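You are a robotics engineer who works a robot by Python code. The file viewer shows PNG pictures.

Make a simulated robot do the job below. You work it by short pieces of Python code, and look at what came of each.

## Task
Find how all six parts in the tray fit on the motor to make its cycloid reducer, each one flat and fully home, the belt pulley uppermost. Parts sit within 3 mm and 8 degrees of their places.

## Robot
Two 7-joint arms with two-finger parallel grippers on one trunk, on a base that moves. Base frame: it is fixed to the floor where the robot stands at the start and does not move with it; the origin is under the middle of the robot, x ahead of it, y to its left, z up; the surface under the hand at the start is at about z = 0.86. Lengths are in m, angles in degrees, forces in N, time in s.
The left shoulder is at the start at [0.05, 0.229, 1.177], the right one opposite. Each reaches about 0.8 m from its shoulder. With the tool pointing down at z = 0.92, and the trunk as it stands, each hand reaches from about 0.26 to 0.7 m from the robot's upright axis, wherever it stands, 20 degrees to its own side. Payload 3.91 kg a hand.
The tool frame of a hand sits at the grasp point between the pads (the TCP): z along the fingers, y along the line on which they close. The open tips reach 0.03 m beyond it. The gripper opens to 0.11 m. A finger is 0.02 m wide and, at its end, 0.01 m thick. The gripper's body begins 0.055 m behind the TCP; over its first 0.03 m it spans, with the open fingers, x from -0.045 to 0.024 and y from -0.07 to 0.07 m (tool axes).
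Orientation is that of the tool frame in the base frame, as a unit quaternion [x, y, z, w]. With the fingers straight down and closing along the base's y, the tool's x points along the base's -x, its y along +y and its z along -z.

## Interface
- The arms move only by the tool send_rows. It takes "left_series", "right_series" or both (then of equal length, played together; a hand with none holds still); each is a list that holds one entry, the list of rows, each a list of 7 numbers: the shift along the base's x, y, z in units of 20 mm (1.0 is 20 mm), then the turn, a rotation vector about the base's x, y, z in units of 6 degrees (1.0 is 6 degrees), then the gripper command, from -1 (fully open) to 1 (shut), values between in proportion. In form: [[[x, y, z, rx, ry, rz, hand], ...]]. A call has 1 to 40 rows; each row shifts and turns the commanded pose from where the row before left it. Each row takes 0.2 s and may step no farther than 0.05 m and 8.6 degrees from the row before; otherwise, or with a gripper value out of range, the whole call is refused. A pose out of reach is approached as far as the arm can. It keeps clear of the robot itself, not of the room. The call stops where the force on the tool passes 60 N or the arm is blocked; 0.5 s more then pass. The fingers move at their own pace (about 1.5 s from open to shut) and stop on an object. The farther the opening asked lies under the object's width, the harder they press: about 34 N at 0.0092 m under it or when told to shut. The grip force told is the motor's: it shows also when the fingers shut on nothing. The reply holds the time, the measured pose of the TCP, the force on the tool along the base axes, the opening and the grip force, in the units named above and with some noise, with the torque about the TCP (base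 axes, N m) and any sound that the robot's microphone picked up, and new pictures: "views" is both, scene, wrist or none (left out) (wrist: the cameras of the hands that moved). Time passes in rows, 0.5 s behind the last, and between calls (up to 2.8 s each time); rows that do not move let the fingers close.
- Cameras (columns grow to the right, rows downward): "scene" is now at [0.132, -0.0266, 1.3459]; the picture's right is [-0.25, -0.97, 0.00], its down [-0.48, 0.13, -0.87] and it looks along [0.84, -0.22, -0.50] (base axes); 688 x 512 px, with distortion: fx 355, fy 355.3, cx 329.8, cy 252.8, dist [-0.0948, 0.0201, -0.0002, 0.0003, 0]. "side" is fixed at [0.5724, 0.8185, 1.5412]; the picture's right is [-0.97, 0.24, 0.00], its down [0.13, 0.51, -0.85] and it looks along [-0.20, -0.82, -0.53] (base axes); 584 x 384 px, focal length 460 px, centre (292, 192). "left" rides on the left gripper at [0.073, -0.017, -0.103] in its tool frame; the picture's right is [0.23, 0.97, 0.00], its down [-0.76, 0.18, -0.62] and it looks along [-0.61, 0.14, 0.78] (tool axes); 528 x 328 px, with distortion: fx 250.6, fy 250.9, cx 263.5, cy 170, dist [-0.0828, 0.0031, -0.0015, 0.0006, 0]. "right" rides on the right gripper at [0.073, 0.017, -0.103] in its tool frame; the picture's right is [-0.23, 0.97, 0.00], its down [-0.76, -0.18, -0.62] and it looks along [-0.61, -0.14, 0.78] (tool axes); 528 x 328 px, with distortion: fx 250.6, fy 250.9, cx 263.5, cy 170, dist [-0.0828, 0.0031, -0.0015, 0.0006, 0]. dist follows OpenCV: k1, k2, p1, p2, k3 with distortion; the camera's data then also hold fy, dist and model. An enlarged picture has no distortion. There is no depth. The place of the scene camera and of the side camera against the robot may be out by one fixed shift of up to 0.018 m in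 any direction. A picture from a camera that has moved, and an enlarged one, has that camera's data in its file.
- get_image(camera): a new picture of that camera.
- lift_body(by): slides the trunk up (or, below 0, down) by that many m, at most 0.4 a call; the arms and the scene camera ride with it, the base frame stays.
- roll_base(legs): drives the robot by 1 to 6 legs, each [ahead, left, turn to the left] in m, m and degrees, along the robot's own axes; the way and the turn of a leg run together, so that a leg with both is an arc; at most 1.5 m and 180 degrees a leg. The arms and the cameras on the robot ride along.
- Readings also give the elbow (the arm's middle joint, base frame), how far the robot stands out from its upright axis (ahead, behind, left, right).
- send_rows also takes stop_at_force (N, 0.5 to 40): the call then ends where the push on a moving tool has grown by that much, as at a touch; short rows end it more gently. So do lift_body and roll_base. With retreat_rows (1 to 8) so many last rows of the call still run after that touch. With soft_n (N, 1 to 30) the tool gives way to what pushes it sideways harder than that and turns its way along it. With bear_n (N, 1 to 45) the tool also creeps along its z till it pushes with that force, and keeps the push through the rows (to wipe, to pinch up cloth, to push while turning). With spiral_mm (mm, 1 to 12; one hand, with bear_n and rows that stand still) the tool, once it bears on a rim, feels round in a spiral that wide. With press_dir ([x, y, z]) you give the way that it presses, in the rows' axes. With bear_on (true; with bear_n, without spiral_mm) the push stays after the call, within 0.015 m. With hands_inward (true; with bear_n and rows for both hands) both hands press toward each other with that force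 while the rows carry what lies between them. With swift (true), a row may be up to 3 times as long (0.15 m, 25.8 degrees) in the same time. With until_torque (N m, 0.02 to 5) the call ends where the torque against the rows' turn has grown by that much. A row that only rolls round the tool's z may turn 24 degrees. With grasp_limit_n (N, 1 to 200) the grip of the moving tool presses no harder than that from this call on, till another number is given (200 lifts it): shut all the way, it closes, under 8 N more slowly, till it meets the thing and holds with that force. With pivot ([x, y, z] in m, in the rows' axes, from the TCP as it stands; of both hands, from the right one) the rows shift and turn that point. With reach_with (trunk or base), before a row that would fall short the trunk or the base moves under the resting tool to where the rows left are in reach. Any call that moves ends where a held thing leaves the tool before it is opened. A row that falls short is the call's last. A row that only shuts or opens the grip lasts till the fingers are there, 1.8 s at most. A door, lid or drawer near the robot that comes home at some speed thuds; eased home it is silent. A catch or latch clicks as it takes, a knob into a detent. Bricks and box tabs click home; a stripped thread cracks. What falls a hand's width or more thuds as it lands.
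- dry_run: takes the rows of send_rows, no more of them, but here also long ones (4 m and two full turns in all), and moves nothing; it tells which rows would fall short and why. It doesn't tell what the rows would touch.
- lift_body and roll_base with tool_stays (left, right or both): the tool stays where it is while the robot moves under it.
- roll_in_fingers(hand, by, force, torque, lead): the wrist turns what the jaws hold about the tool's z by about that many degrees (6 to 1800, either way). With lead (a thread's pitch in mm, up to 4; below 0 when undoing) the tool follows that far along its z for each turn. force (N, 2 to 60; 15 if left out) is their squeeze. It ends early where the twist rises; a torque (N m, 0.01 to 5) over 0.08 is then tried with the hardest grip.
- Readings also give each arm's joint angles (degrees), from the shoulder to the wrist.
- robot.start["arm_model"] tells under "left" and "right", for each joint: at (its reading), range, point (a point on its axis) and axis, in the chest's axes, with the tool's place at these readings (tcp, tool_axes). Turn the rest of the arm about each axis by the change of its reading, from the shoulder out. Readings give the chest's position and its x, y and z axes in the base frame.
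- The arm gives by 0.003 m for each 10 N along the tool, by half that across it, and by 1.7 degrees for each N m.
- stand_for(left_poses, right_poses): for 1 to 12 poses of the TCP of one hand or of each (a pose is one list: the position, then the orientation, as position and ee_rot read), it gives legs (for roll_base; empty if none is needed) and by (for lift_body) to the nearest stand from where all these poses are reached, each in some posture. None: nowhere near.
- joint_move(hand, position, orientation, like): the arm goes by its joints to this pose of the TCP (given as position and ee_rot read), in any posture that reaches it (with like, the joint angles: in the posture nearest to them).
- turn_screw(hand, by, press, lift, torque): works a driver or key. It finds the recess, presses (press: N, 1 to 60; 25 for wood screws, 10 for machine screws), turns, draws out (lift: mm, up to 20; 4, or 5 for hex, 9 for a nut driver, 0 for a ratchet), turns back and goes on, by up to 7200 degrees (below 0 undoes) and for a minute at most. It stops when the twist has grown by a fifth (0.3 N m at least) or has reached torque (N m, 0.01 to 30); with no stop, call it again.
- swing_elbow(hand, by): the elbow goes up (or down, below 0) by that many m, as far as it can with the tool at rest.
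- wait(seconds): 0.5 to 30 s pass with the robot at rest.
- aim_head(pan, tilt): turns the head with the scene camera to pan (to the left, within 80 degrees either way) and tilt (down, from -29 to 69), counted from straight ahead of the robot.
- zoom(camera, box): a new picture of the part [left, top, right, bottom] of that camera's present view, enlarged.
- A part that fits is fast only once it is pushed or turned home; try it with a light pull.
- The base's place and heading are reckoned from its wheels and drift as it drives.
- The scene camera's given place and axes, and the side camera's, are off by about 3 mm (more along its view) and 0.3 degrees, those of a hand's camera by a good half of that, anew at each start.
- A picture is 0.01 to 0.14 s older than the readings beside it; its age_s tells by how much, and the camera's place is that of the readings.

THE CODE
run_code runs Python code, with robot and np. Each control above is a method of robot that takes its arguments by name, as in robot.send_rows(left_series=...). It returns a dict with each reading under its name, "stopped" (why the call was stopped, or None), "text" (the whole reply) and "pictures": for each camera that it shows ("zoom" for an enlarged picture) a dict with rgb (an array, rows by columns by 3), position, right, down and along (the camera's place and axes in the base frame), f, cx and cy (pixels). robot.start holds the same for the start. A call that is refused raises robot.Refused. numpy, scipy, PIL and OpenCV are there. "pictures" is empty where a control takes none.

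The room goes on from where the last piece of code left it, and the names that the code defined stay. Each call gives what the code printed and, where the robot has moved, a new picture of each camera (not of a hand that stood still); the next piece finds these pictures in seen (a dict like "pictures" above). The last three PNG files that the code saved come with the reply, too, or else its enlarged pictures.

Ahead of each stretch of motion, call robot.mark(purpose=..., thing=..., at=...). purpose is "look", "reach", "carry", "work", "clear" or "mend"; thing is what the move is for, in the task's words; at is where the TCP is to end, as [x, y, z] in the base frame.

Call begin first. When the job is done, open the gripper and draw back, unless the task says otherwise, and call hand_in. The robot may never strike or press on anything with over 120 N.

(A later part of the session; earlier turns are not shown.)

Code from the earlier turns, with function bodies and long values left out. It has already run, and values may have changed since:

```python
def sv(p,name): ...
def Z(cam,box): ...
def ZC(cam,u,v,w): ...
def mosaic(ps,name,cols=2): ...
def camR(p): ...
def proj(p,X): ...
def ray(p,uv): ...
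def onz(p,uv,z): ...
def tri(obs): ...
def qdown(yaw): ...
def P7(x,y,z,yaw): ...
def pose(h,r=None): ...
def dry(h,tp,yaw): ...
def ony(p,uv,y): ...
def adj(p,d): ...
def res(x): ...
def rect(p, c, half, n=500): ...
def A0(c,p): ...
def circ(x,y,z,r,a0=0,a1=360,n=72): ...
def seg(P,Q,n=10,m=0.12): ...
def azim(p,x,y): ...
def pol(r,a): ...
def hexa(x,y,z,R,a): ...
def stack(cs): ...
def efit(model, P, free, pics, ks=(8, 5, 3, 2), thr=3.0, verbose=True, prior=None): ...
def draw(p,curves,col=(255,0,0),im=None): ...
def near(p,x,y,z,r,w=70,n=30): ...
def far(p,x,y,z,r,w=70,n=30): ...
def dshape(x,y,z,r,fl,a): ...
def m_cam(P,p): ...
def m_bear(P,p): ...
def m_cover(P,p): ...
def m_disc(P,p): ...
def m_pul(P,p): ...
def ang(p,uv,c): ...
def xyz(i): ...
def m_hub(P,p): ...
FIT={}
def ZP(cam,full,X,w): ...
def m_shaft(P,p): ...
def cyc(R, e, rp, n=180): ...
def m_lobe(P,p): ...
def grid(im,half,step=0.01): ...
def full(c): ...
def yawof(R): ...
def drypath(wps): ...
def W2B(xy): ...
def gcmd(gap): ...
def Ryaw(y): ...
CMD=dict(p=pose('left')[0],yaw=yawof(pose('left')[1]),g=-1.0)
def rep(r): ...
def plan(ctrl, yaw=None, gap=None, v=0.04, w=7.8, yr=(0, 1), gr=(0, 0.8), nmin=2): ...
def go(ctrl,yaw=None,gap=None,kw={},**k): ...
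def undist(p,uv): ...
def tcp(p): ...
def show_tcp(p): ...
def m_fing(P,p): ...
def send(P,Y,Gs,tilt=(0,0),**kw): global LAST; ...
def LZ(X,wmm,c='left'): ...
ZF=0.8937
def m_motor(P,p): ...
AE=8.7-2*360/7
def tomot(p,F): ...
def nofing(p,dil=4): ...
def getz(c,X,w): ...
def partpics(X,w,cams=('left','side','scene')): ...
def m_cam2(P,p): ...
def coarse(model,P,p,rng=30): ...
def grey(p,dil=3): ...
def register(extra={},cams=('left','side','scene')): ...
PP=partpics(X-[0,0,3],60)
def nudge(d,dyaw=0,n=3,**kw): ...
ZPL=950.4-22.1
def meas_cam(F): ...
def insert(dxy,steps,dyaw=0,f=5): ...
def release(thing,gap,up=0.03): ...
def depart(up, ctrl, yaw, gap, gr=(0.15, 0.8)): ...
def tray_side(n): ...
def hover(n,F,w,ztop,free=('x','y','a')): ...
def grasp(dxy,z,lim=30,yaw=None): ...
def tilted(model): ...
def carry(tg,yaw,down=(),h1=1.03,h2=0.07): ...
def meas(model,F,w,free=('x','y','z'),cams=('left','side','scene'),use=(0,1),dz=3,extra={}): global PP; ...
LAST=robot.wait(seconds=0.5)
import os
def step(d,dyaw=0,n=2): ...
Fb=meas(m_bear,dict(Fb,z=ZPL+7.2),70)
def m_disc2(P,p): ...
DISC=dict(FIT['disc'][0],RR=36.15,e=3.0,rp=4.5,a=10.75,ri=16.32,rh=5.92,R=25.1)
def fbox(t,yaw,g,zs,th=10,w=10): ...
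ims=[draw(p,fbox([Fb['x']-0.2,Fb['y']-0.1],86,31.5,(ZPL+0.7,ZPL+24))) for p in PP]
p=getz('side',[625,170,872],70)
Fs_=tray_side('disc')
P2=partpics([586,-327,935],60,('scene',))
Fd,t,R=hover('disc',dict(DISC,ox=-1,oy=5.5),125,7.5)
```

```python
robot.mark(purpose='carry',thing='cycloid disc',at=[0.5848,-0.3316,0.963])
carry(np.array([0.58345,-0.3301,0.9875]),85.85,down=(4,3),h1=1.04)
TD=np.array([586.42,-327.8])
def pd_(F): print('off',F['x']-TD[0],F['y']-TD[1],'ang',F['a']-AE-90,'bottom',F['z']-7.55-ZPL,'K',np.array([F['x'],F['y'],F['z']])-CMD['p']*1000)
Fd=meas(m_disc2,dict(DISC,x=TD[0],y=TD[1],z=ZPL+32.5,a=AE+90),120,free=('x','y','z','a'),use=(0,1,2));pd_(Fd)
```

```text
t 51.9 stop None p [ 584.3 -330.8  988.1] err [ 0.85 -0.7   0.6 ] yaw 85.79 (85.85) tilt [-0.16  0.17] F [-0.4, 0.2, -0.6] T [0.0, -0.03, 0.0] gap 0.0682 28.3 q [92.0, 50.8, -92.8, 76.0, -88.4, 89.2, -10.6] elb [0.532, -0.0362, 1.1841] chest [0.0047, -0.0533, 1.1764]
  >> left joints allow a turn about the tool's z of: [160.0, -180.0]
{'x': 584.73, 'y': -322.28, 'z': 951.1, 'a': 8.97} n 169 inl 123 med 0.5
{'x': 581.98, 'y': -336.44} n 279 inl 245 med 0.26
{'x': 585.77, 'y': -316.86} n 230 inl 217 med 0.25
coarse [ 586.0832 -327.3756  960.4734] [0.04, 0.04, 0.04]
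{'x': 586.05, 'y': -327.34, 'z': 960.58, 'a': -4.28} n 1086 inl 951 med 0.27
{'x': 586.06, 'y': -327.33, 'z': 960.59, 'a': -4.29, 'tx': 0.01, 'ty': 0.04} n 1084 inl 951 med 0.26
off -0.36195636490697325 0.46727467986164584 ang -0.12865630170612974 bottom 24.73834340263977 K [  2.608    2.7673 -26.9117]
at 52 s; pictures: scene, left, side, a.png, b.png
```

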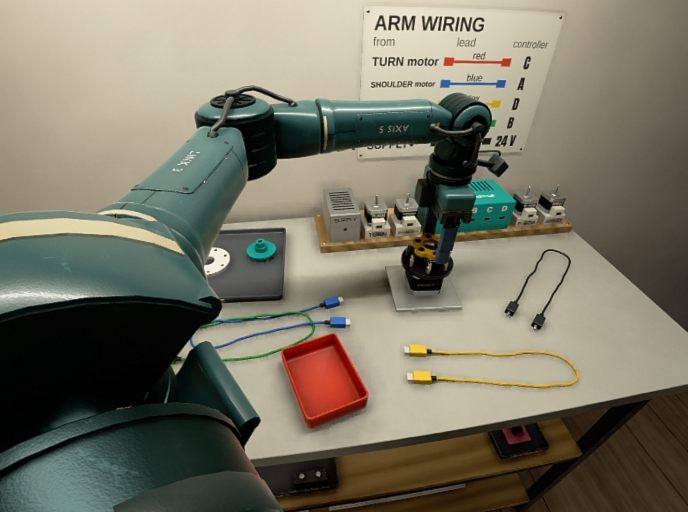

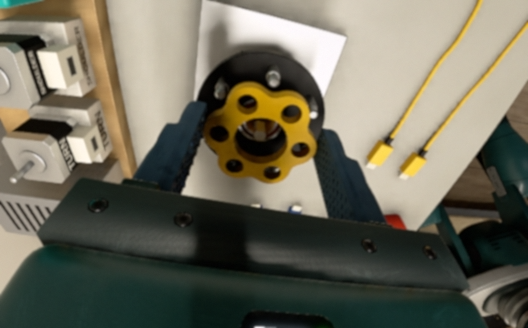

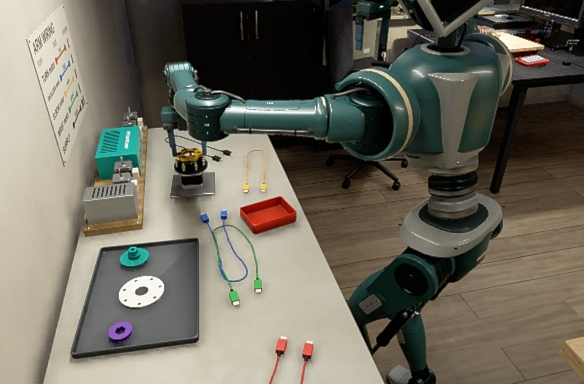

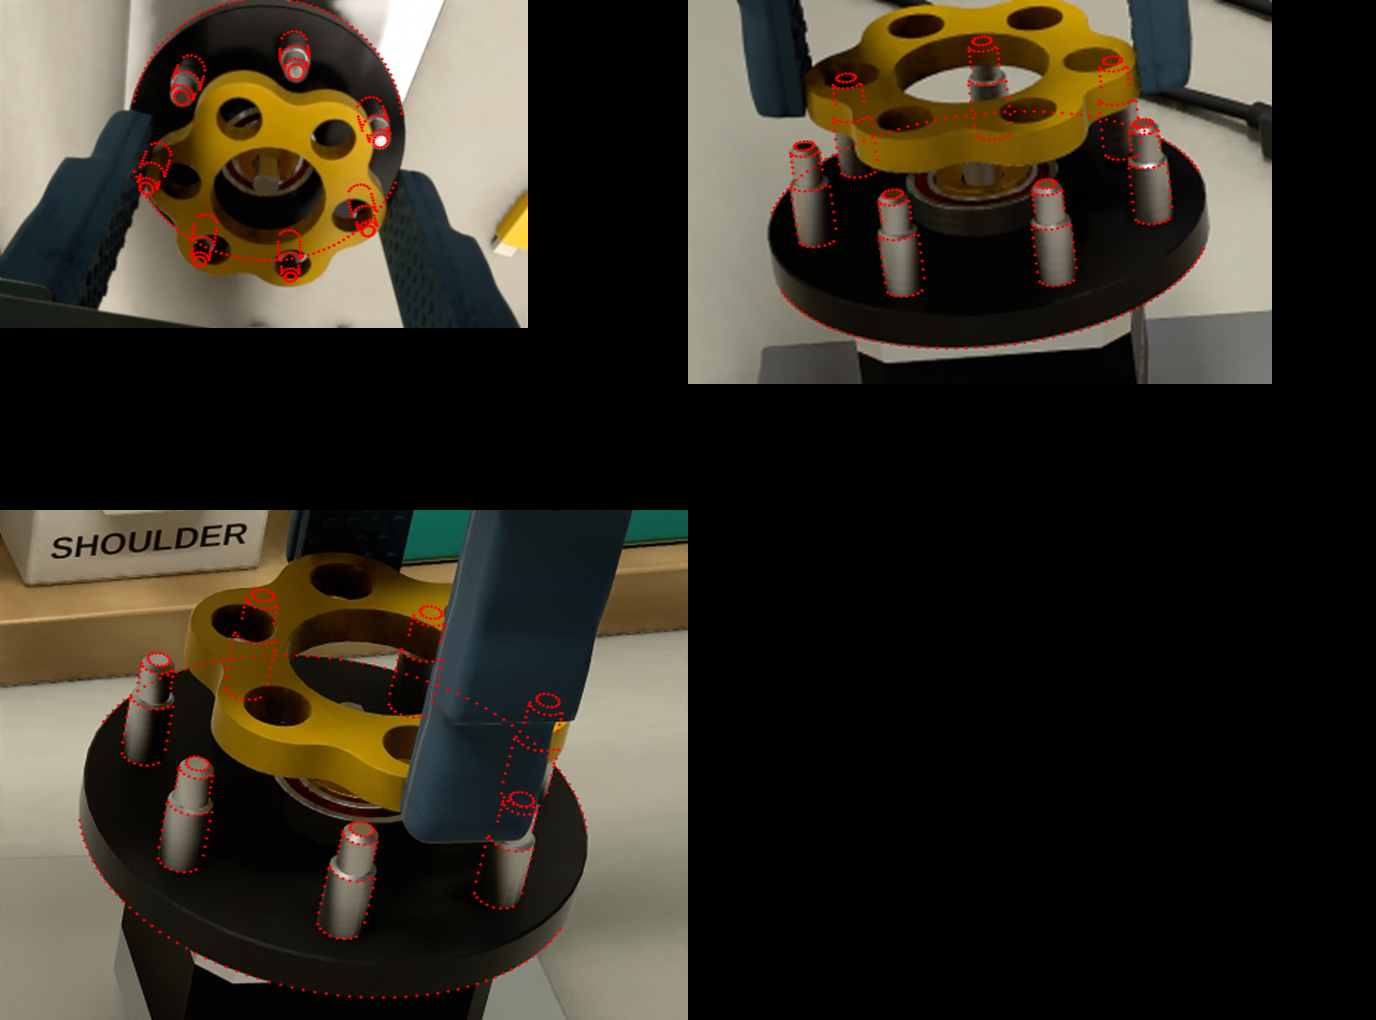

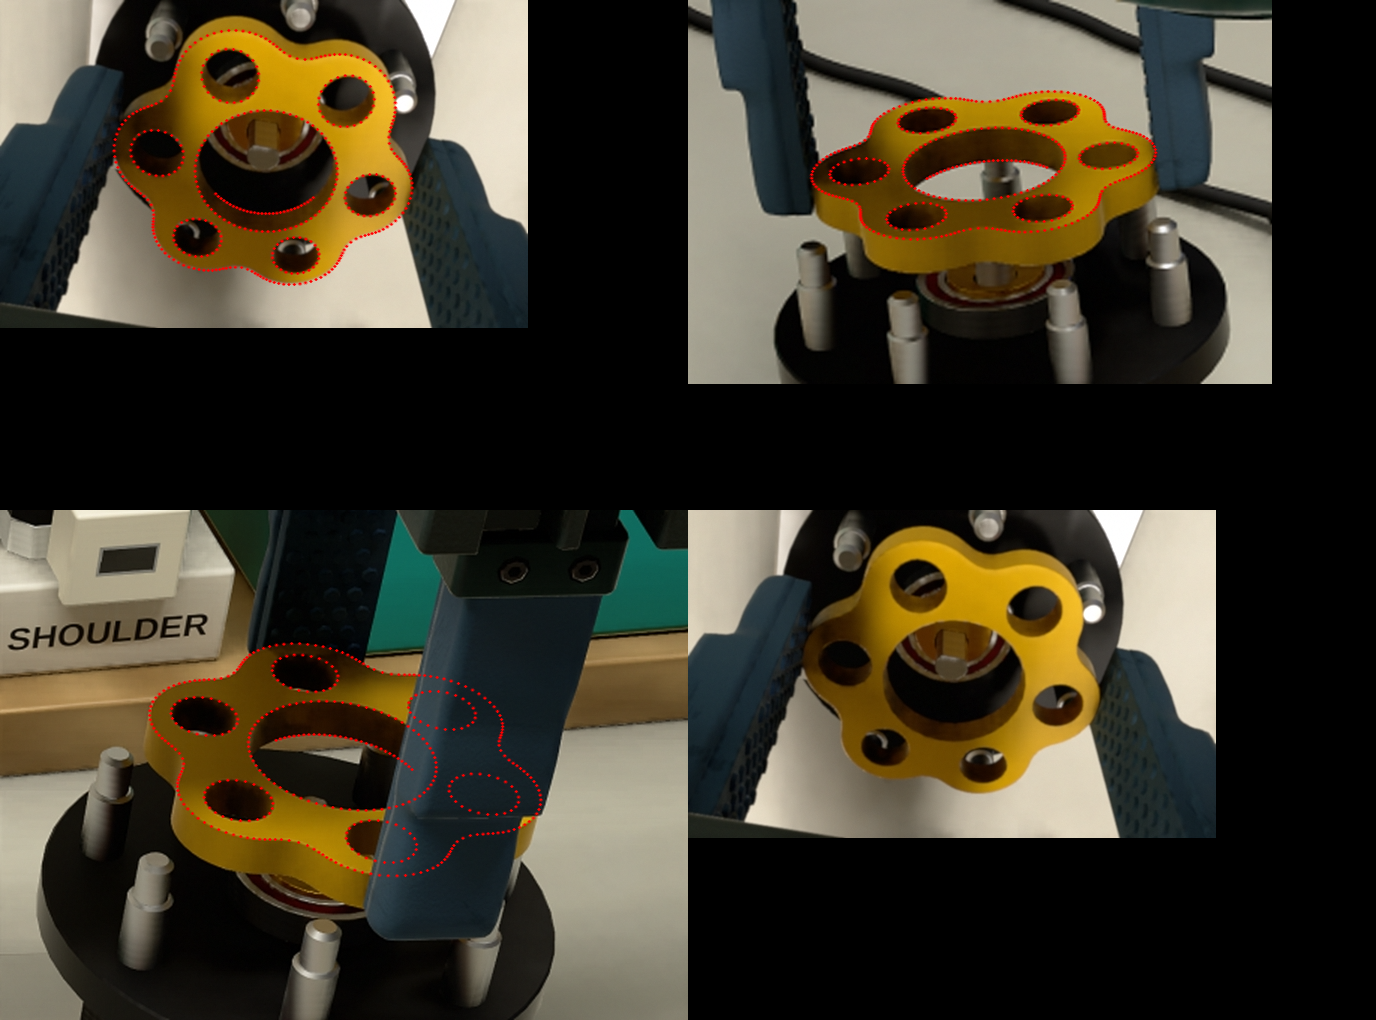

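```python
robot.mark(purpose='work',thing='cycloid disc',at=[0.5848,-0.3316,0.963])
insert([0.2,-0.25],[2.2,2.4,2.4,2.2,0],f=4)
Fd=meas(m_disc2,dict(Fd,z=LAST['left_position'][2]*1000-27.5),120,free=('x','y','z','a'),use=(0,1,2));pd_(Fd);os.remove('a.png')
```

```text
t 53.1 stop None p [ 584.1 -331.3  978.1] err [ 0.45 -0.95 -0.2 ] yaw 85.79 (85.85) tilt [-0.08  0.08] F [-0.1, 0.2, 0.2] T [0.02, 0.01, -0.02] gap 0.0682 28.3 q [91.0, 50.8, -93.0, 75.9, -88.8, 88.1, -10.7] elb [0.531, -0.0358, 1.1797] chest [0.0047, -0.0533, 1.1764]
  >> left joints allow a turn about the tool's z of: [160.0, -180.0]
{'x': 584.65, 'y': -321.26, 'z': 950.5, 'a': 8.86} n 223 inl 177 med 0.49
{'x': 581.98, 'y': -336.45} n 270 inl 241 med 0.26
{'x': 585.68, 'y': -316.86} n 205 inl 192 med 0.24
coarse [ 586.4676 -327.5782  951.808 ] [0.1, 0.1, 0.16]
{'x': 586.41, 'y': -327.47, 'z': 951.81, 'a': -4.29} n 1079 inl 955 med 0.46
{'x': 586.42, 'y': -327.47, 'z': 951.82, 'a': -4.29, 'tx': 0.05, 'ty': 0.03} n 1078 inl 961 med 0.27
off -0.0028510223265811874 0.32726245837608303 ang -0.13340955927863263 bottom 15.968150715443016 K [  2.7671   2.8773 -26.4818]
at 53 s; pictures: scene, left, side, b.png
```

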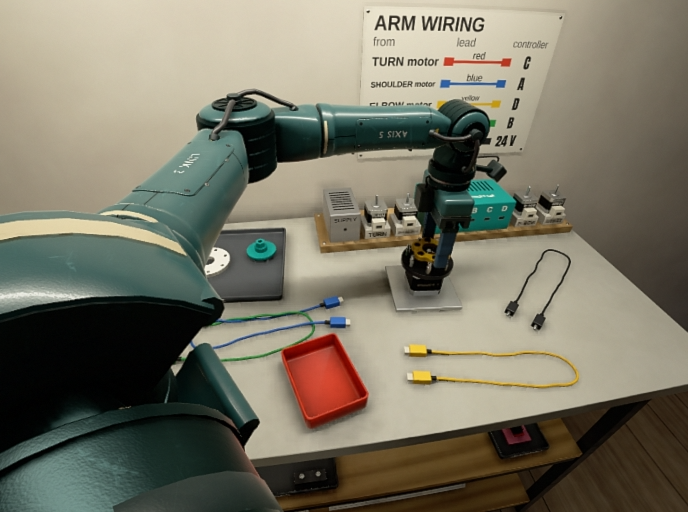

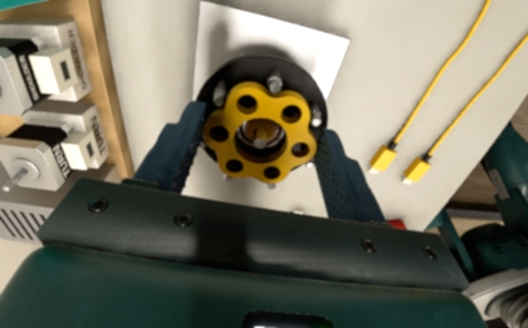

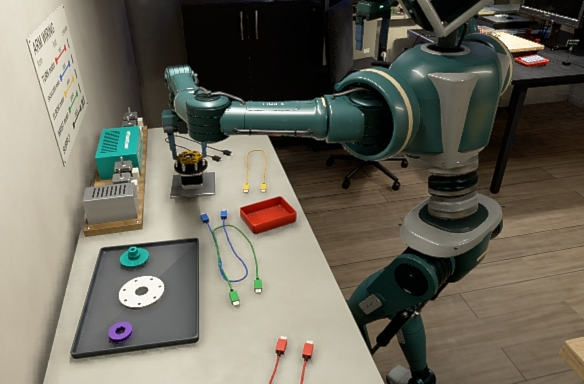

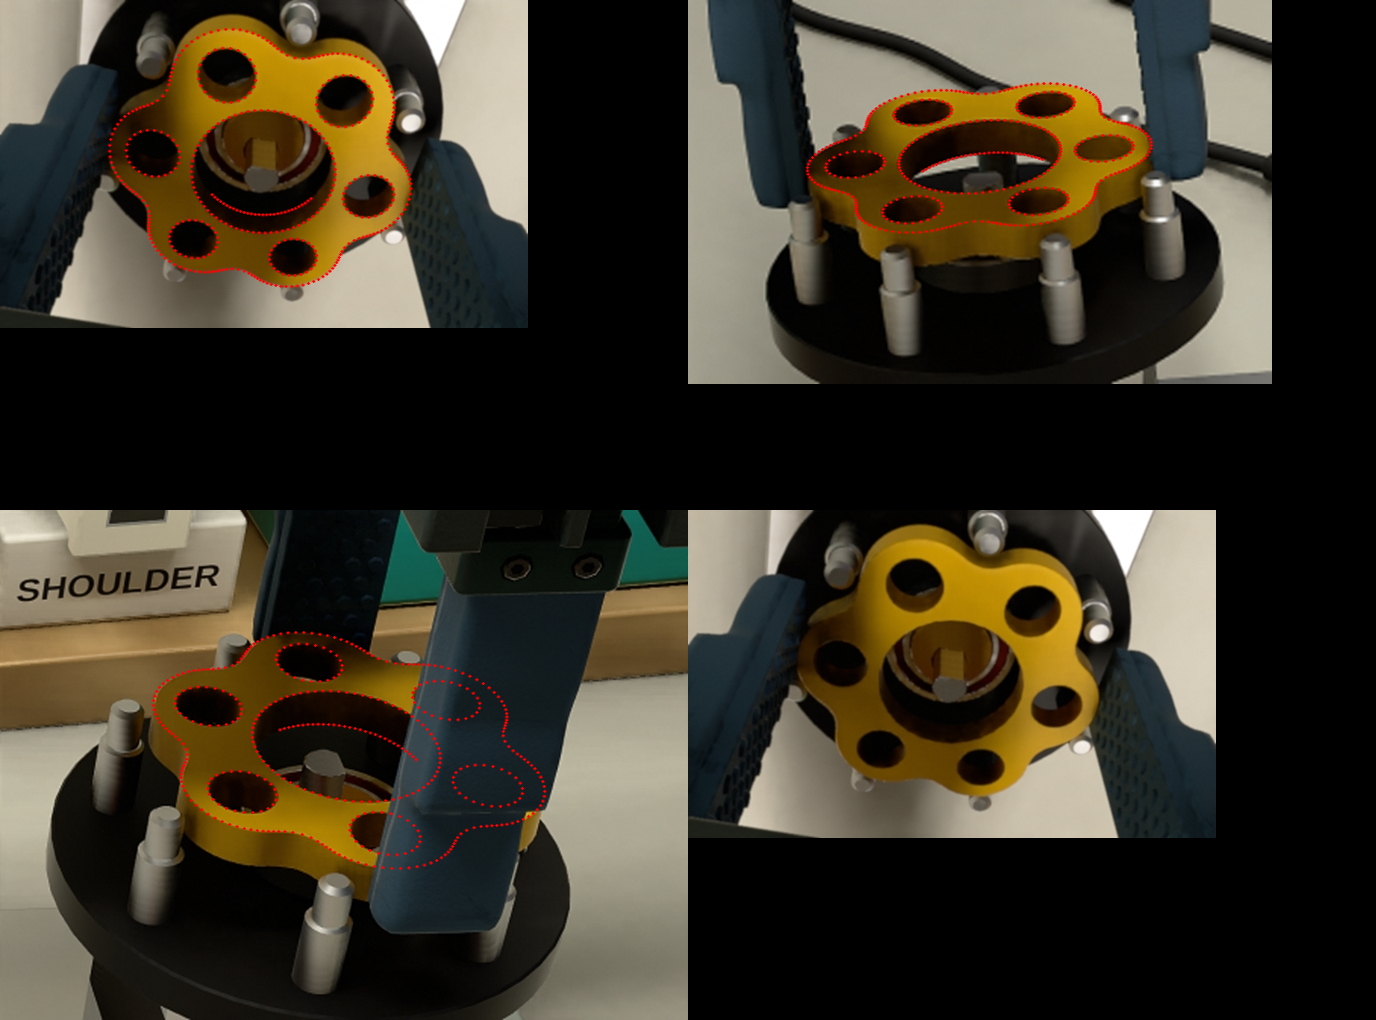

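```python
insert([-0.05,-0.25],[2.4,2.4,2.4,0],f=4)
Fd=meas(m_disc2,dict(Fd,z=LAST['left_position'][2]*1000-27),120,free=('x','y','z','a'),use=(0,1,2));pd_(Fd);os.remove('a.png')
```

```text
t 54.1 stop None p [ 585.2 -331.5  971.9] err [ 1.6 -0.9  0.8] yaw 85.79 (85.85) tilt [-0.16  0.17] F [-0.3, 0.8, 0.0] T [0.0, 0.01, -0.02] gap 0.0682 28.3 q [90.3, 50.6, -93.2, 75.7, -89.1, 87.4, -10.7] elb [0.5287, -0.037, 1.1767] chest [0.0046, -0.0531, 1.1764]
  >> left joints allow a turn about the tool's z of: [160.0, -180.0]
{'x': 584.93, 'y': -321.48, 'z': 951.41, 'a': 8.85} n 259 inl 209 med 0.48
{'x': 581.98, 'y': -336.45} n 253 inl 218 med 0.27
{'x': 585.82, 'y': -316.87} n 206 inl 194 med 0.25
coarse [ 586.4316 -327.7649  944.8312] [0.06, 0.07, 0.09]
{'x': 586.38, 'y': -327.74, 'z': 944.84, 'a': -4.34} n 1040 inl 883 med 0.27
{'x': 586.37, 'y': -327.74, 'z': 944.84, 'a': -4.31, 'tx': 0.2, 'ty': 0.05} n 1040 inl 911 med 0.26
off -0.04779264306046116 0.06279706133580021 ang -0.15503917887441787 bottom 8.989783014380237 K [  2.7722   2.8628 -26.2602]
at 54 s; pictures: scene, left, side, b.png
```

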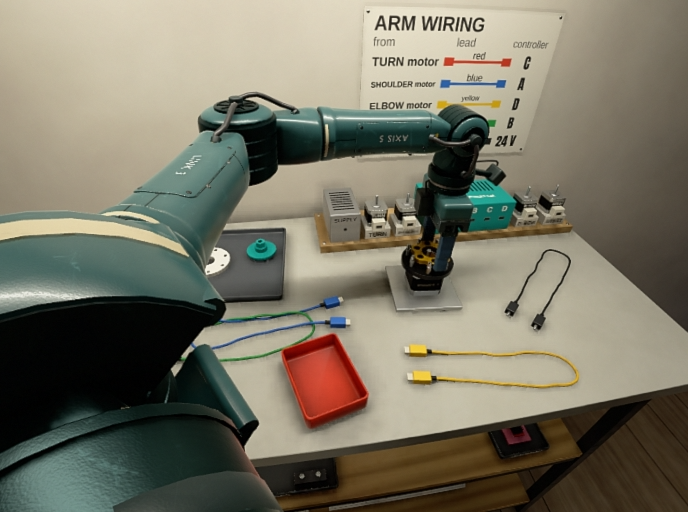

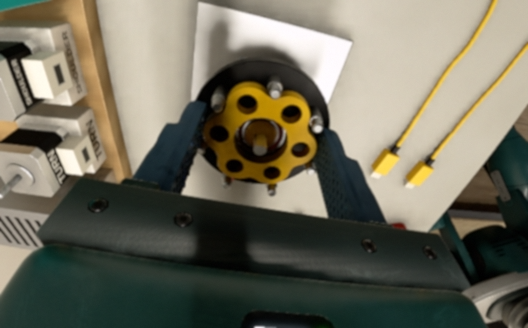

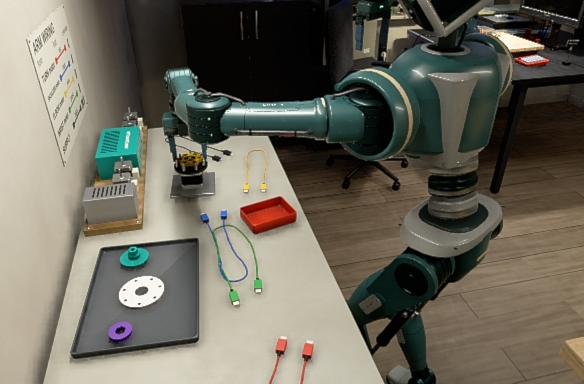

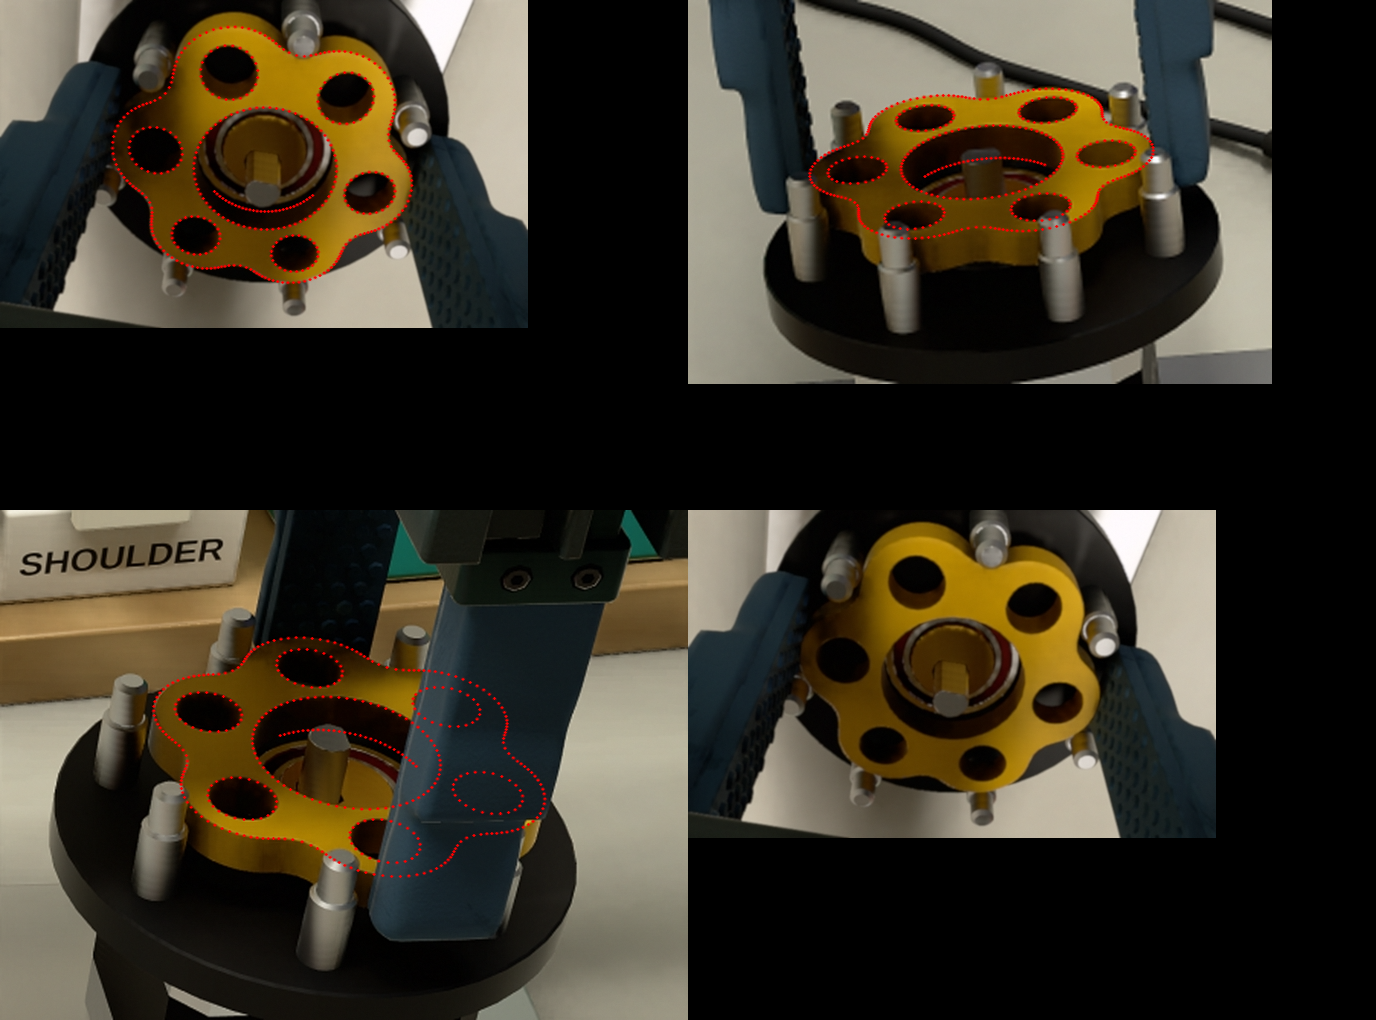

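```python
insert([0.08,-0.1],[2.5,2.5,2.5,2.6,0],f=6)
Fd=meas(m_disc2,dict(Fd,z=LAST['left_position'][2]*1000-27),120,free=('x','y','z','a'),use=(0,1,2));pd_(Fd);os.remove('a.png')
Fh=tray_side('hub')
```

```text
t 55.3 stop None p [ 585.2 -332.3  962.1] err [ 1.52 -1.6   1.1 ] yaw 85.79 (85.85) tilt [-0.08  0.08] F [-0.4, 1.9, 3.6] T [0.08, 0.03, -0.03] gap 0.0682 28.2 q [89.3, 50.6, -93.3, 75.6, -89.4, 86.3, -10.8] elb [0.5285, -0.0357, 1.1737] chest [0.0044, -0.0531, 1.1764]
  >> left joints allow a turn about the tool's z of: [160.0, -180.0]
{'x': 584.53, 'y': -321.23, 'z': 951.25, 'a': 8.9} n 270 inl 220 med 0.47
{'x': 581.96, 'y': -336.44} n 253 inl 218 med 0.45
{'x': 585.74, 'y': -316.91} n 196 inl 184 med 0.25
coarse [ 586.6587 -327.8044  936.1208] [0.05, 0.08, 0.09]
{'x': 586.56, 'y': -327.78, 'z': 936.14, 'a': -4.35} n 977 inl 788 med 0.48
{'x': 586.53, 'y': -327.77, 'z': 936.12, 'a': -4.25, 'tx': 0.3, 'ty': 0.01} n 974 inl 822 med 0.47
off 0.11318368125978395 0.03160709114922611 ang -0.09394737893227045 bottom 0.26992984827791133 K [  2.8532   2.9316 -24.8801]
{'x': 727.0, 'y': -33.97, 'a': -1.2} n 242 inl 236 med 0.23
at 55 s; pictures: scene, left, side, b.png
```

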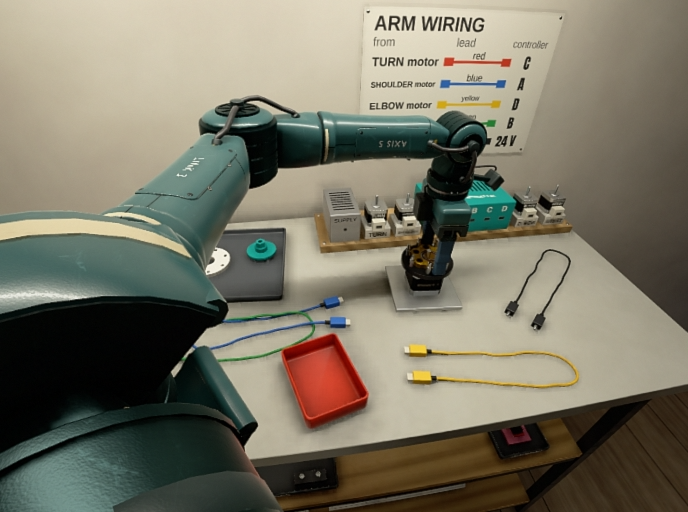

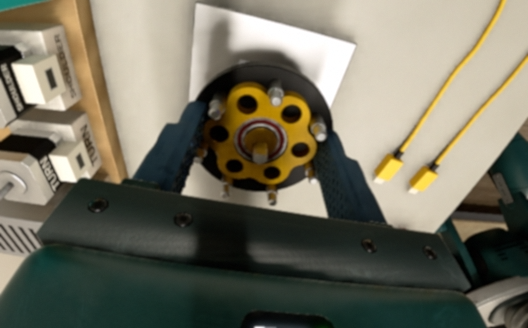

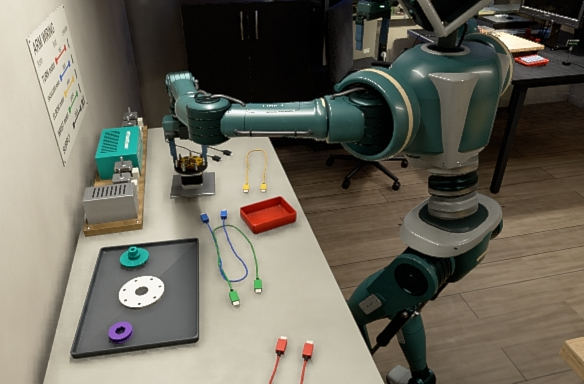

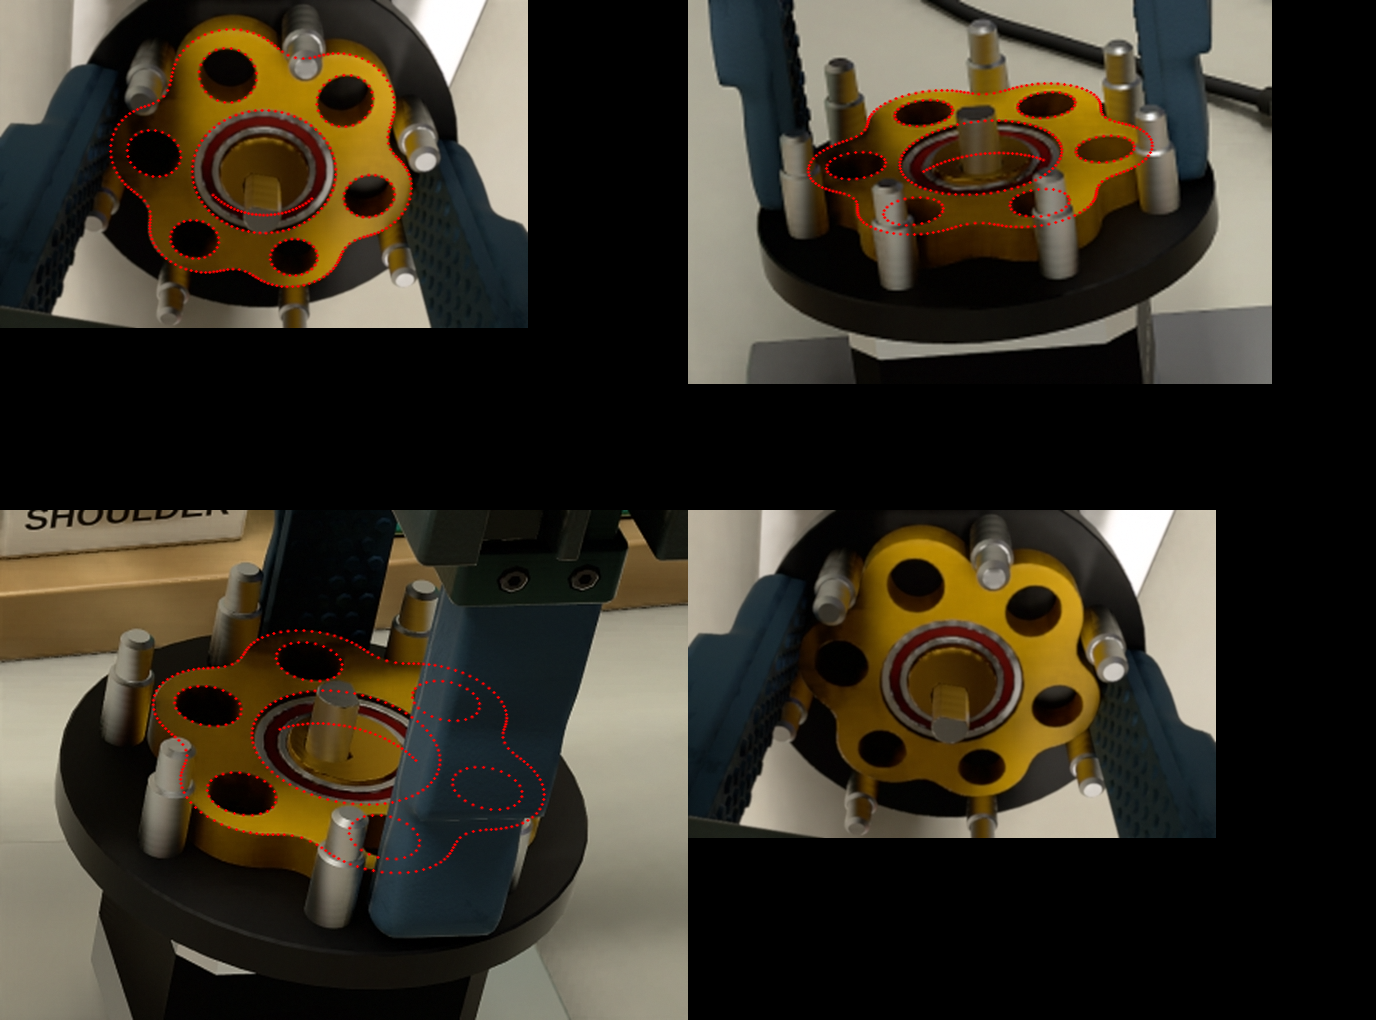

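```python
release('cycloid disc',0.076)
assert LAST['left_finger_gap']>0.073
tg=np.array([0.7223,-0.0180,ZF+0.040])
robot.mark(purpose='reach',thing='output hub',at=[0.7235,-0.0195,0.9165])
depart(0.030,[[*CMD['p'][:2],1.06],[*tg[:2],1.04],tg],59.65,0.026,gr=(0.2,0.9))
HUB=dict(FIT['hub'][0],rb=12.85,h1=11.85,a=-0.2)
Fh,t,R=hover('hub',HUB,130,32.7)
```

```text
t 55.9 stop None p [ 583.5 -331.4  961.5] err [-0.18 -0.7   0.5 ] yaw 85.95 (85.85) tilt [-0.08  0.08] F [-1.6, -0.3, 1.4] T [-0.01, 0.0, 0.01] gap 0.0757 0.1 q [89.3, 50.6, -93.3, 75.7, -89.5, 86.2, -10.7] elb [0.5285, -0.0357, 1.1737] chest [0.0044, -0.0531, 1.1764]
  >> left joints allow a turn about the tool's z of: [160.0, -180.0]
t 59.4 stop None p [722.9 -18.7 934.2] err [ 0.6 -0.7  0.5] yaw 60.10 (59.65) tilt [-0.2  -0.11] F [-0.4, 0.3, 0.4] T [0.0, 0.0, 0.02] gap 0.0253 0.0 q [86.2, 90.9, -96.1, 77.1, -87.5, 80.4, -75.8] elb [0.4992, 0.1737, 1.1711] chest [0.0047, -0.053, 1.1767]
  >> left joints allow a turn about the tool's z of: [90.0, -240.0]
tcp [723.7508 -17.6098 933.9446] err [1.4508 0.3902 0.2446] yaw 60.06 tilt [-0.0316 -0.1949]
{'x': 725.3, 'y': -19.76, 'a': -0.96} n 217 inl 197 med 0.3
rel [  1.551   -2.1524 -39.3   ]
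{'x': 725.32, 'y': -19.59, 'a': -0.43, 'z': 894.11} n 215 inl 189 med 0.24
rel [  1.571   -1.9778 -39.8365] a-yaw -60.48220914869288
at 59 s; pictures: scene, left, side, a.png
```

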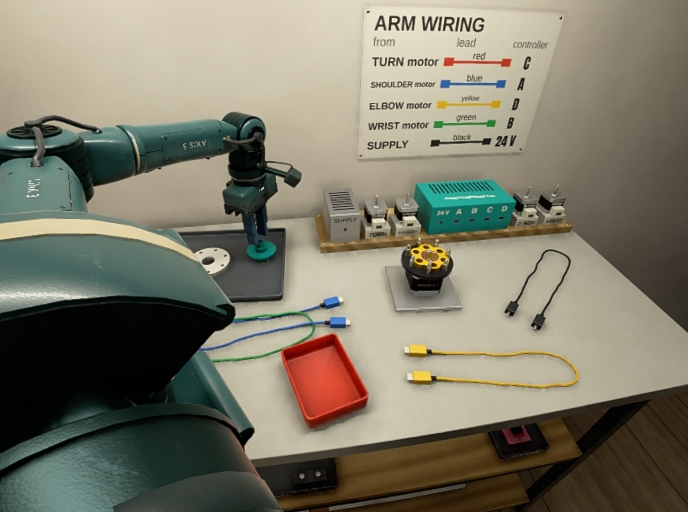

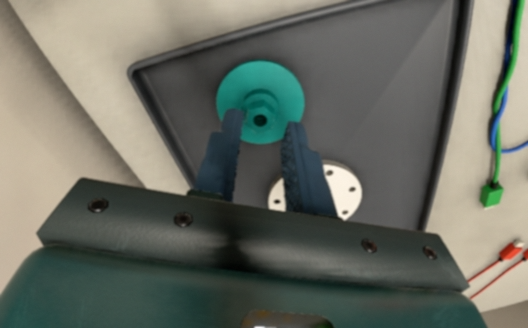

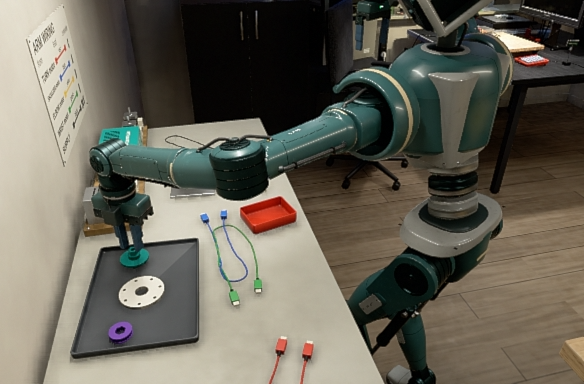

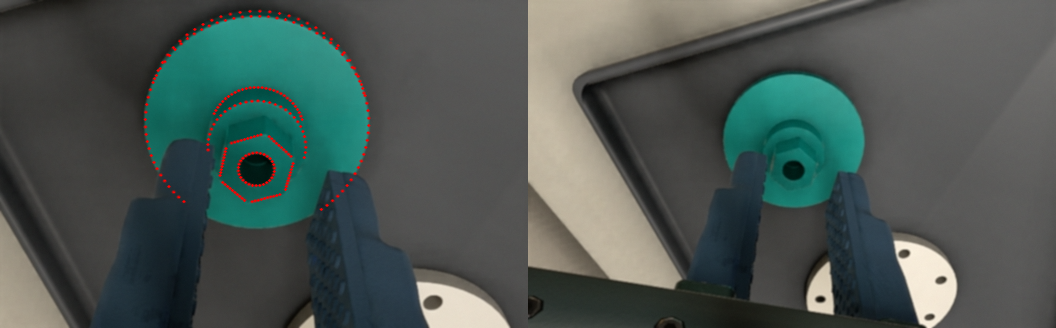

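```python
register(cams=('scene',));P2=partpics([586,-327,935],70,('scene',))
Fdisc=efit(m_disc2,dict(Fd,z=ZPL+7.75),['x','y','a'],P2,ks=(4,3,2))
grasp([1.0,-2.5],ZF+0.0226,yaw=59.4)
Fh,t,R=hover('hub',HUB,130,32.1)
mosaic([P2[0],ZC('side',134,252,50),ZC('scene',261,246,50)],'b.png')
```

```text
{'x': 585.79, 'y': -316.91} n 253 inl 236 med 0.25
{'x': 586.47, 'y': -327.9, 'a': -4.28} n 374 inl 348 med 0.25
t 60.9 stop None p [724.2 -20.5 918.3] err [ 0.9 -0.   2. ] yaw 59.59 (59.40) tilt [-0.04 -0.16] F [-1.0, 0.4, -0.1] T [0.04, -0.04, -0.02] gap 0.0253 0.0 q [84.2, 89.7, -97.3, 75.9, -86.6, 77.3, -76.4] elb [0.5022, 0.1686, 1.1748] chest [0.0047, -0.0531, 1.1767]
  >> left joints allow a turn about the tool's z of: [90.0, -240.0]
t 61.7 stop None p [724.2 -20.5 918.3] err [ 0.9 -0.   2. ] yaw 59.59 (59.40) tilt [-0.04 -0.16] F [0.5, 0.3, -0.4] T [0.01, -0.02, 0.01] gap 0.0165 24.7 q [84.2, 89.7, -97.3, 75.9, -86.6, 77.3, -76.4] elb [0.5022, 0.1686, 1.1748] chest [0.0047, -0.0531, 1.1767]
  >> left joints allow a turn about the tool's z of: [90.0, -240.0]
tcp [724.1781 -21.0247 916.3771] err [ 0.8781 -0.5247  0.0771] yaw 59.66 tilt [-0.0121 -0.175 ]
{'x': 725.11, 'y': -19.95, 'a': -0.87} n 179 inl 162 med 0.25
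rel [  0.9354   1.0709 -22.5   ]
{'x': 725.12, 'y': -19.94, 'a': -0.93, 'z': 893.84} n 179 inl 163 med 0.25
rel [  0.9389   1.0845 -22.5336] a-yaw -60.58879549568195
at 62 s; pictures: scene, left, side, a.png, b.png
```

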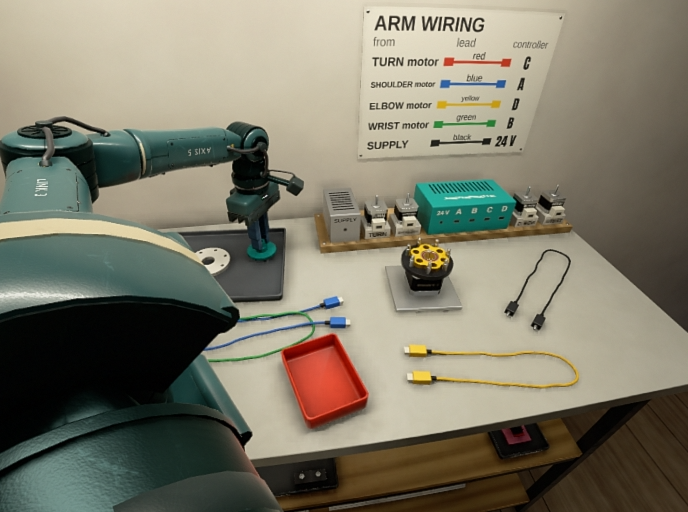

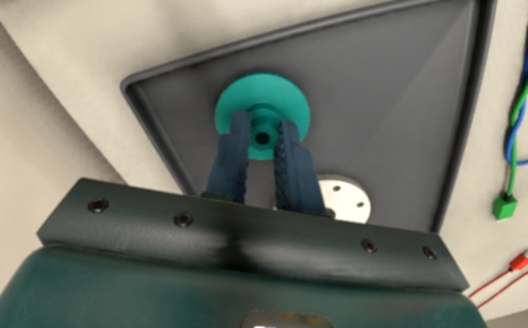

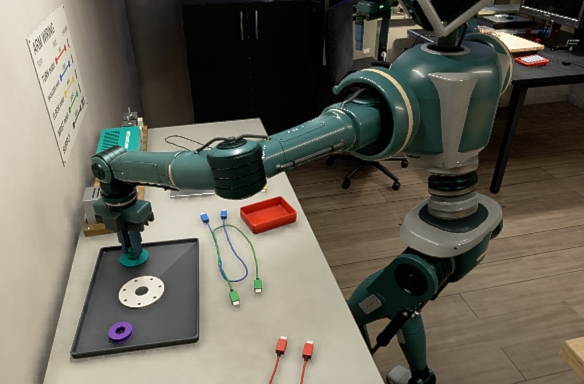

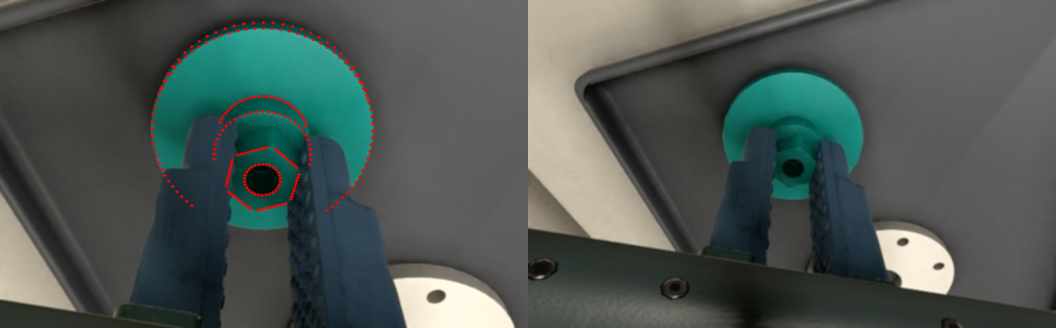

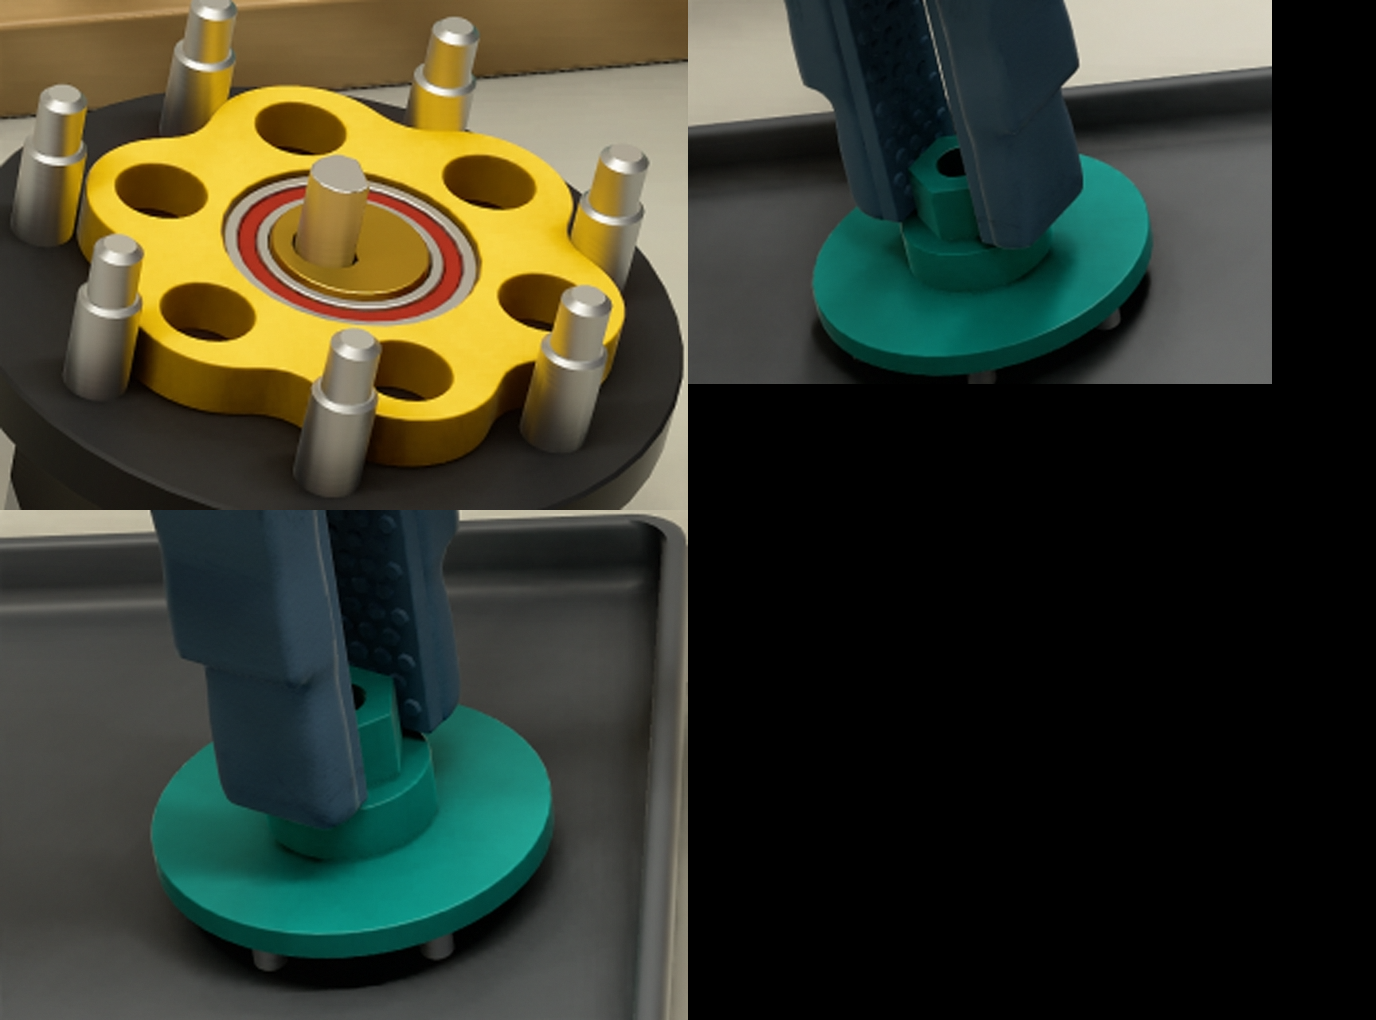

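```python
def m_hub2(P,p):
    x,y,z=P['x'],P['y'],P['z'];cs=m_hub(P,p);az=azim(p,x,y)
    if p['position'][2]>1.25:
        for k in range(6):
            a=P['a']+30+60*k
            if abs((a-az+180)%360-180)<50:
                c=np.array([x,y])+pol(25.1,a);cs.append(near(p,*c,z-32.4,2.5,70,8))
                for s in (-90,90): cs.append(seg([*(c+pol(2.5,az+s)),z-30.6],[*(c+pol(2.5,az+s)),z-32.2],6,0))
    return cs
robot.mark(purpose='carry',thing='output hub',at=[0.585,-0.324,0.986])
carry(np.array([0.5839,-0.3227,1.0025]),85.95,down=(4,4,4,3),h1=1.06,h2=0.06)
TH=np.array([586.5,-324.7])
def ph_(F): print('off',F['x']-TH[0],F['y']-TH[1],'ang',F['a']-30+4.28,'flange bottom',F['z']-25.8-ZPL,'K',np.array([F['x'],F['y'],F['z']])-CMD['p']*1000)
Fh=meas(m_hub2,dict(HUB,x=TH[0],y=TH[1],z=979.3,a=25.7),120,free=('x','y','z','a'),use=(0,1,2),dz=20);ph_(Fh)
```

```text
t 65.6 stop None p [ 585.3 -324.1 1003.2] err [ 1.4 -1.4  0.7] yaw 85.95 (85.95) tilt [0.01 0.16] F [-0.9, -0.3, -1.1] T [0.0, 0.02, -0.02] gap 0.016 23.7 q [93.2, 52.2, -92.0, 77.4, -88.1, 91.1, -10.6] elb [0.5312, -0.0281, 1.1872] chest [0.0048, -0.0531, 1.1767]
  >> left joints allow a turn about the tool's z of: [160.0, -180.0]
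{'x': 584.86, 'y': -321.66, 'z': 950.33, 'a': 8.73} n 209 inl 172 med 0.28
{'x': 581.98, 'y': -336.47} n 244 inl 223 med 0.26
{'x': 585.59, 'y': -316.99} n 234 inl 217 med 0.25
coarse [ 586.8944 -324.4864  979.4634] [0.21, 0.19, 0.04]
{'x': 586.96, 'y': -324.46, 'z': 979.44, 'a': 25.87} n 603 inl 469 med 0.5
{'x': 587.0, 'y': -324.49, 'z': 979.38, 'a': 25.79, 'tx': 0.21, 'ty': 0.21} n 606 inl 477 med 0.51
off 0.5026689420985804 0.2087718703754149 ang 0.07474008894820638 flange bottom 25.275048030260336 K [  3.1027  -1.7912 -23.125 ]
at 66 s; pictures: scene, left, side, a.png, b.png
```

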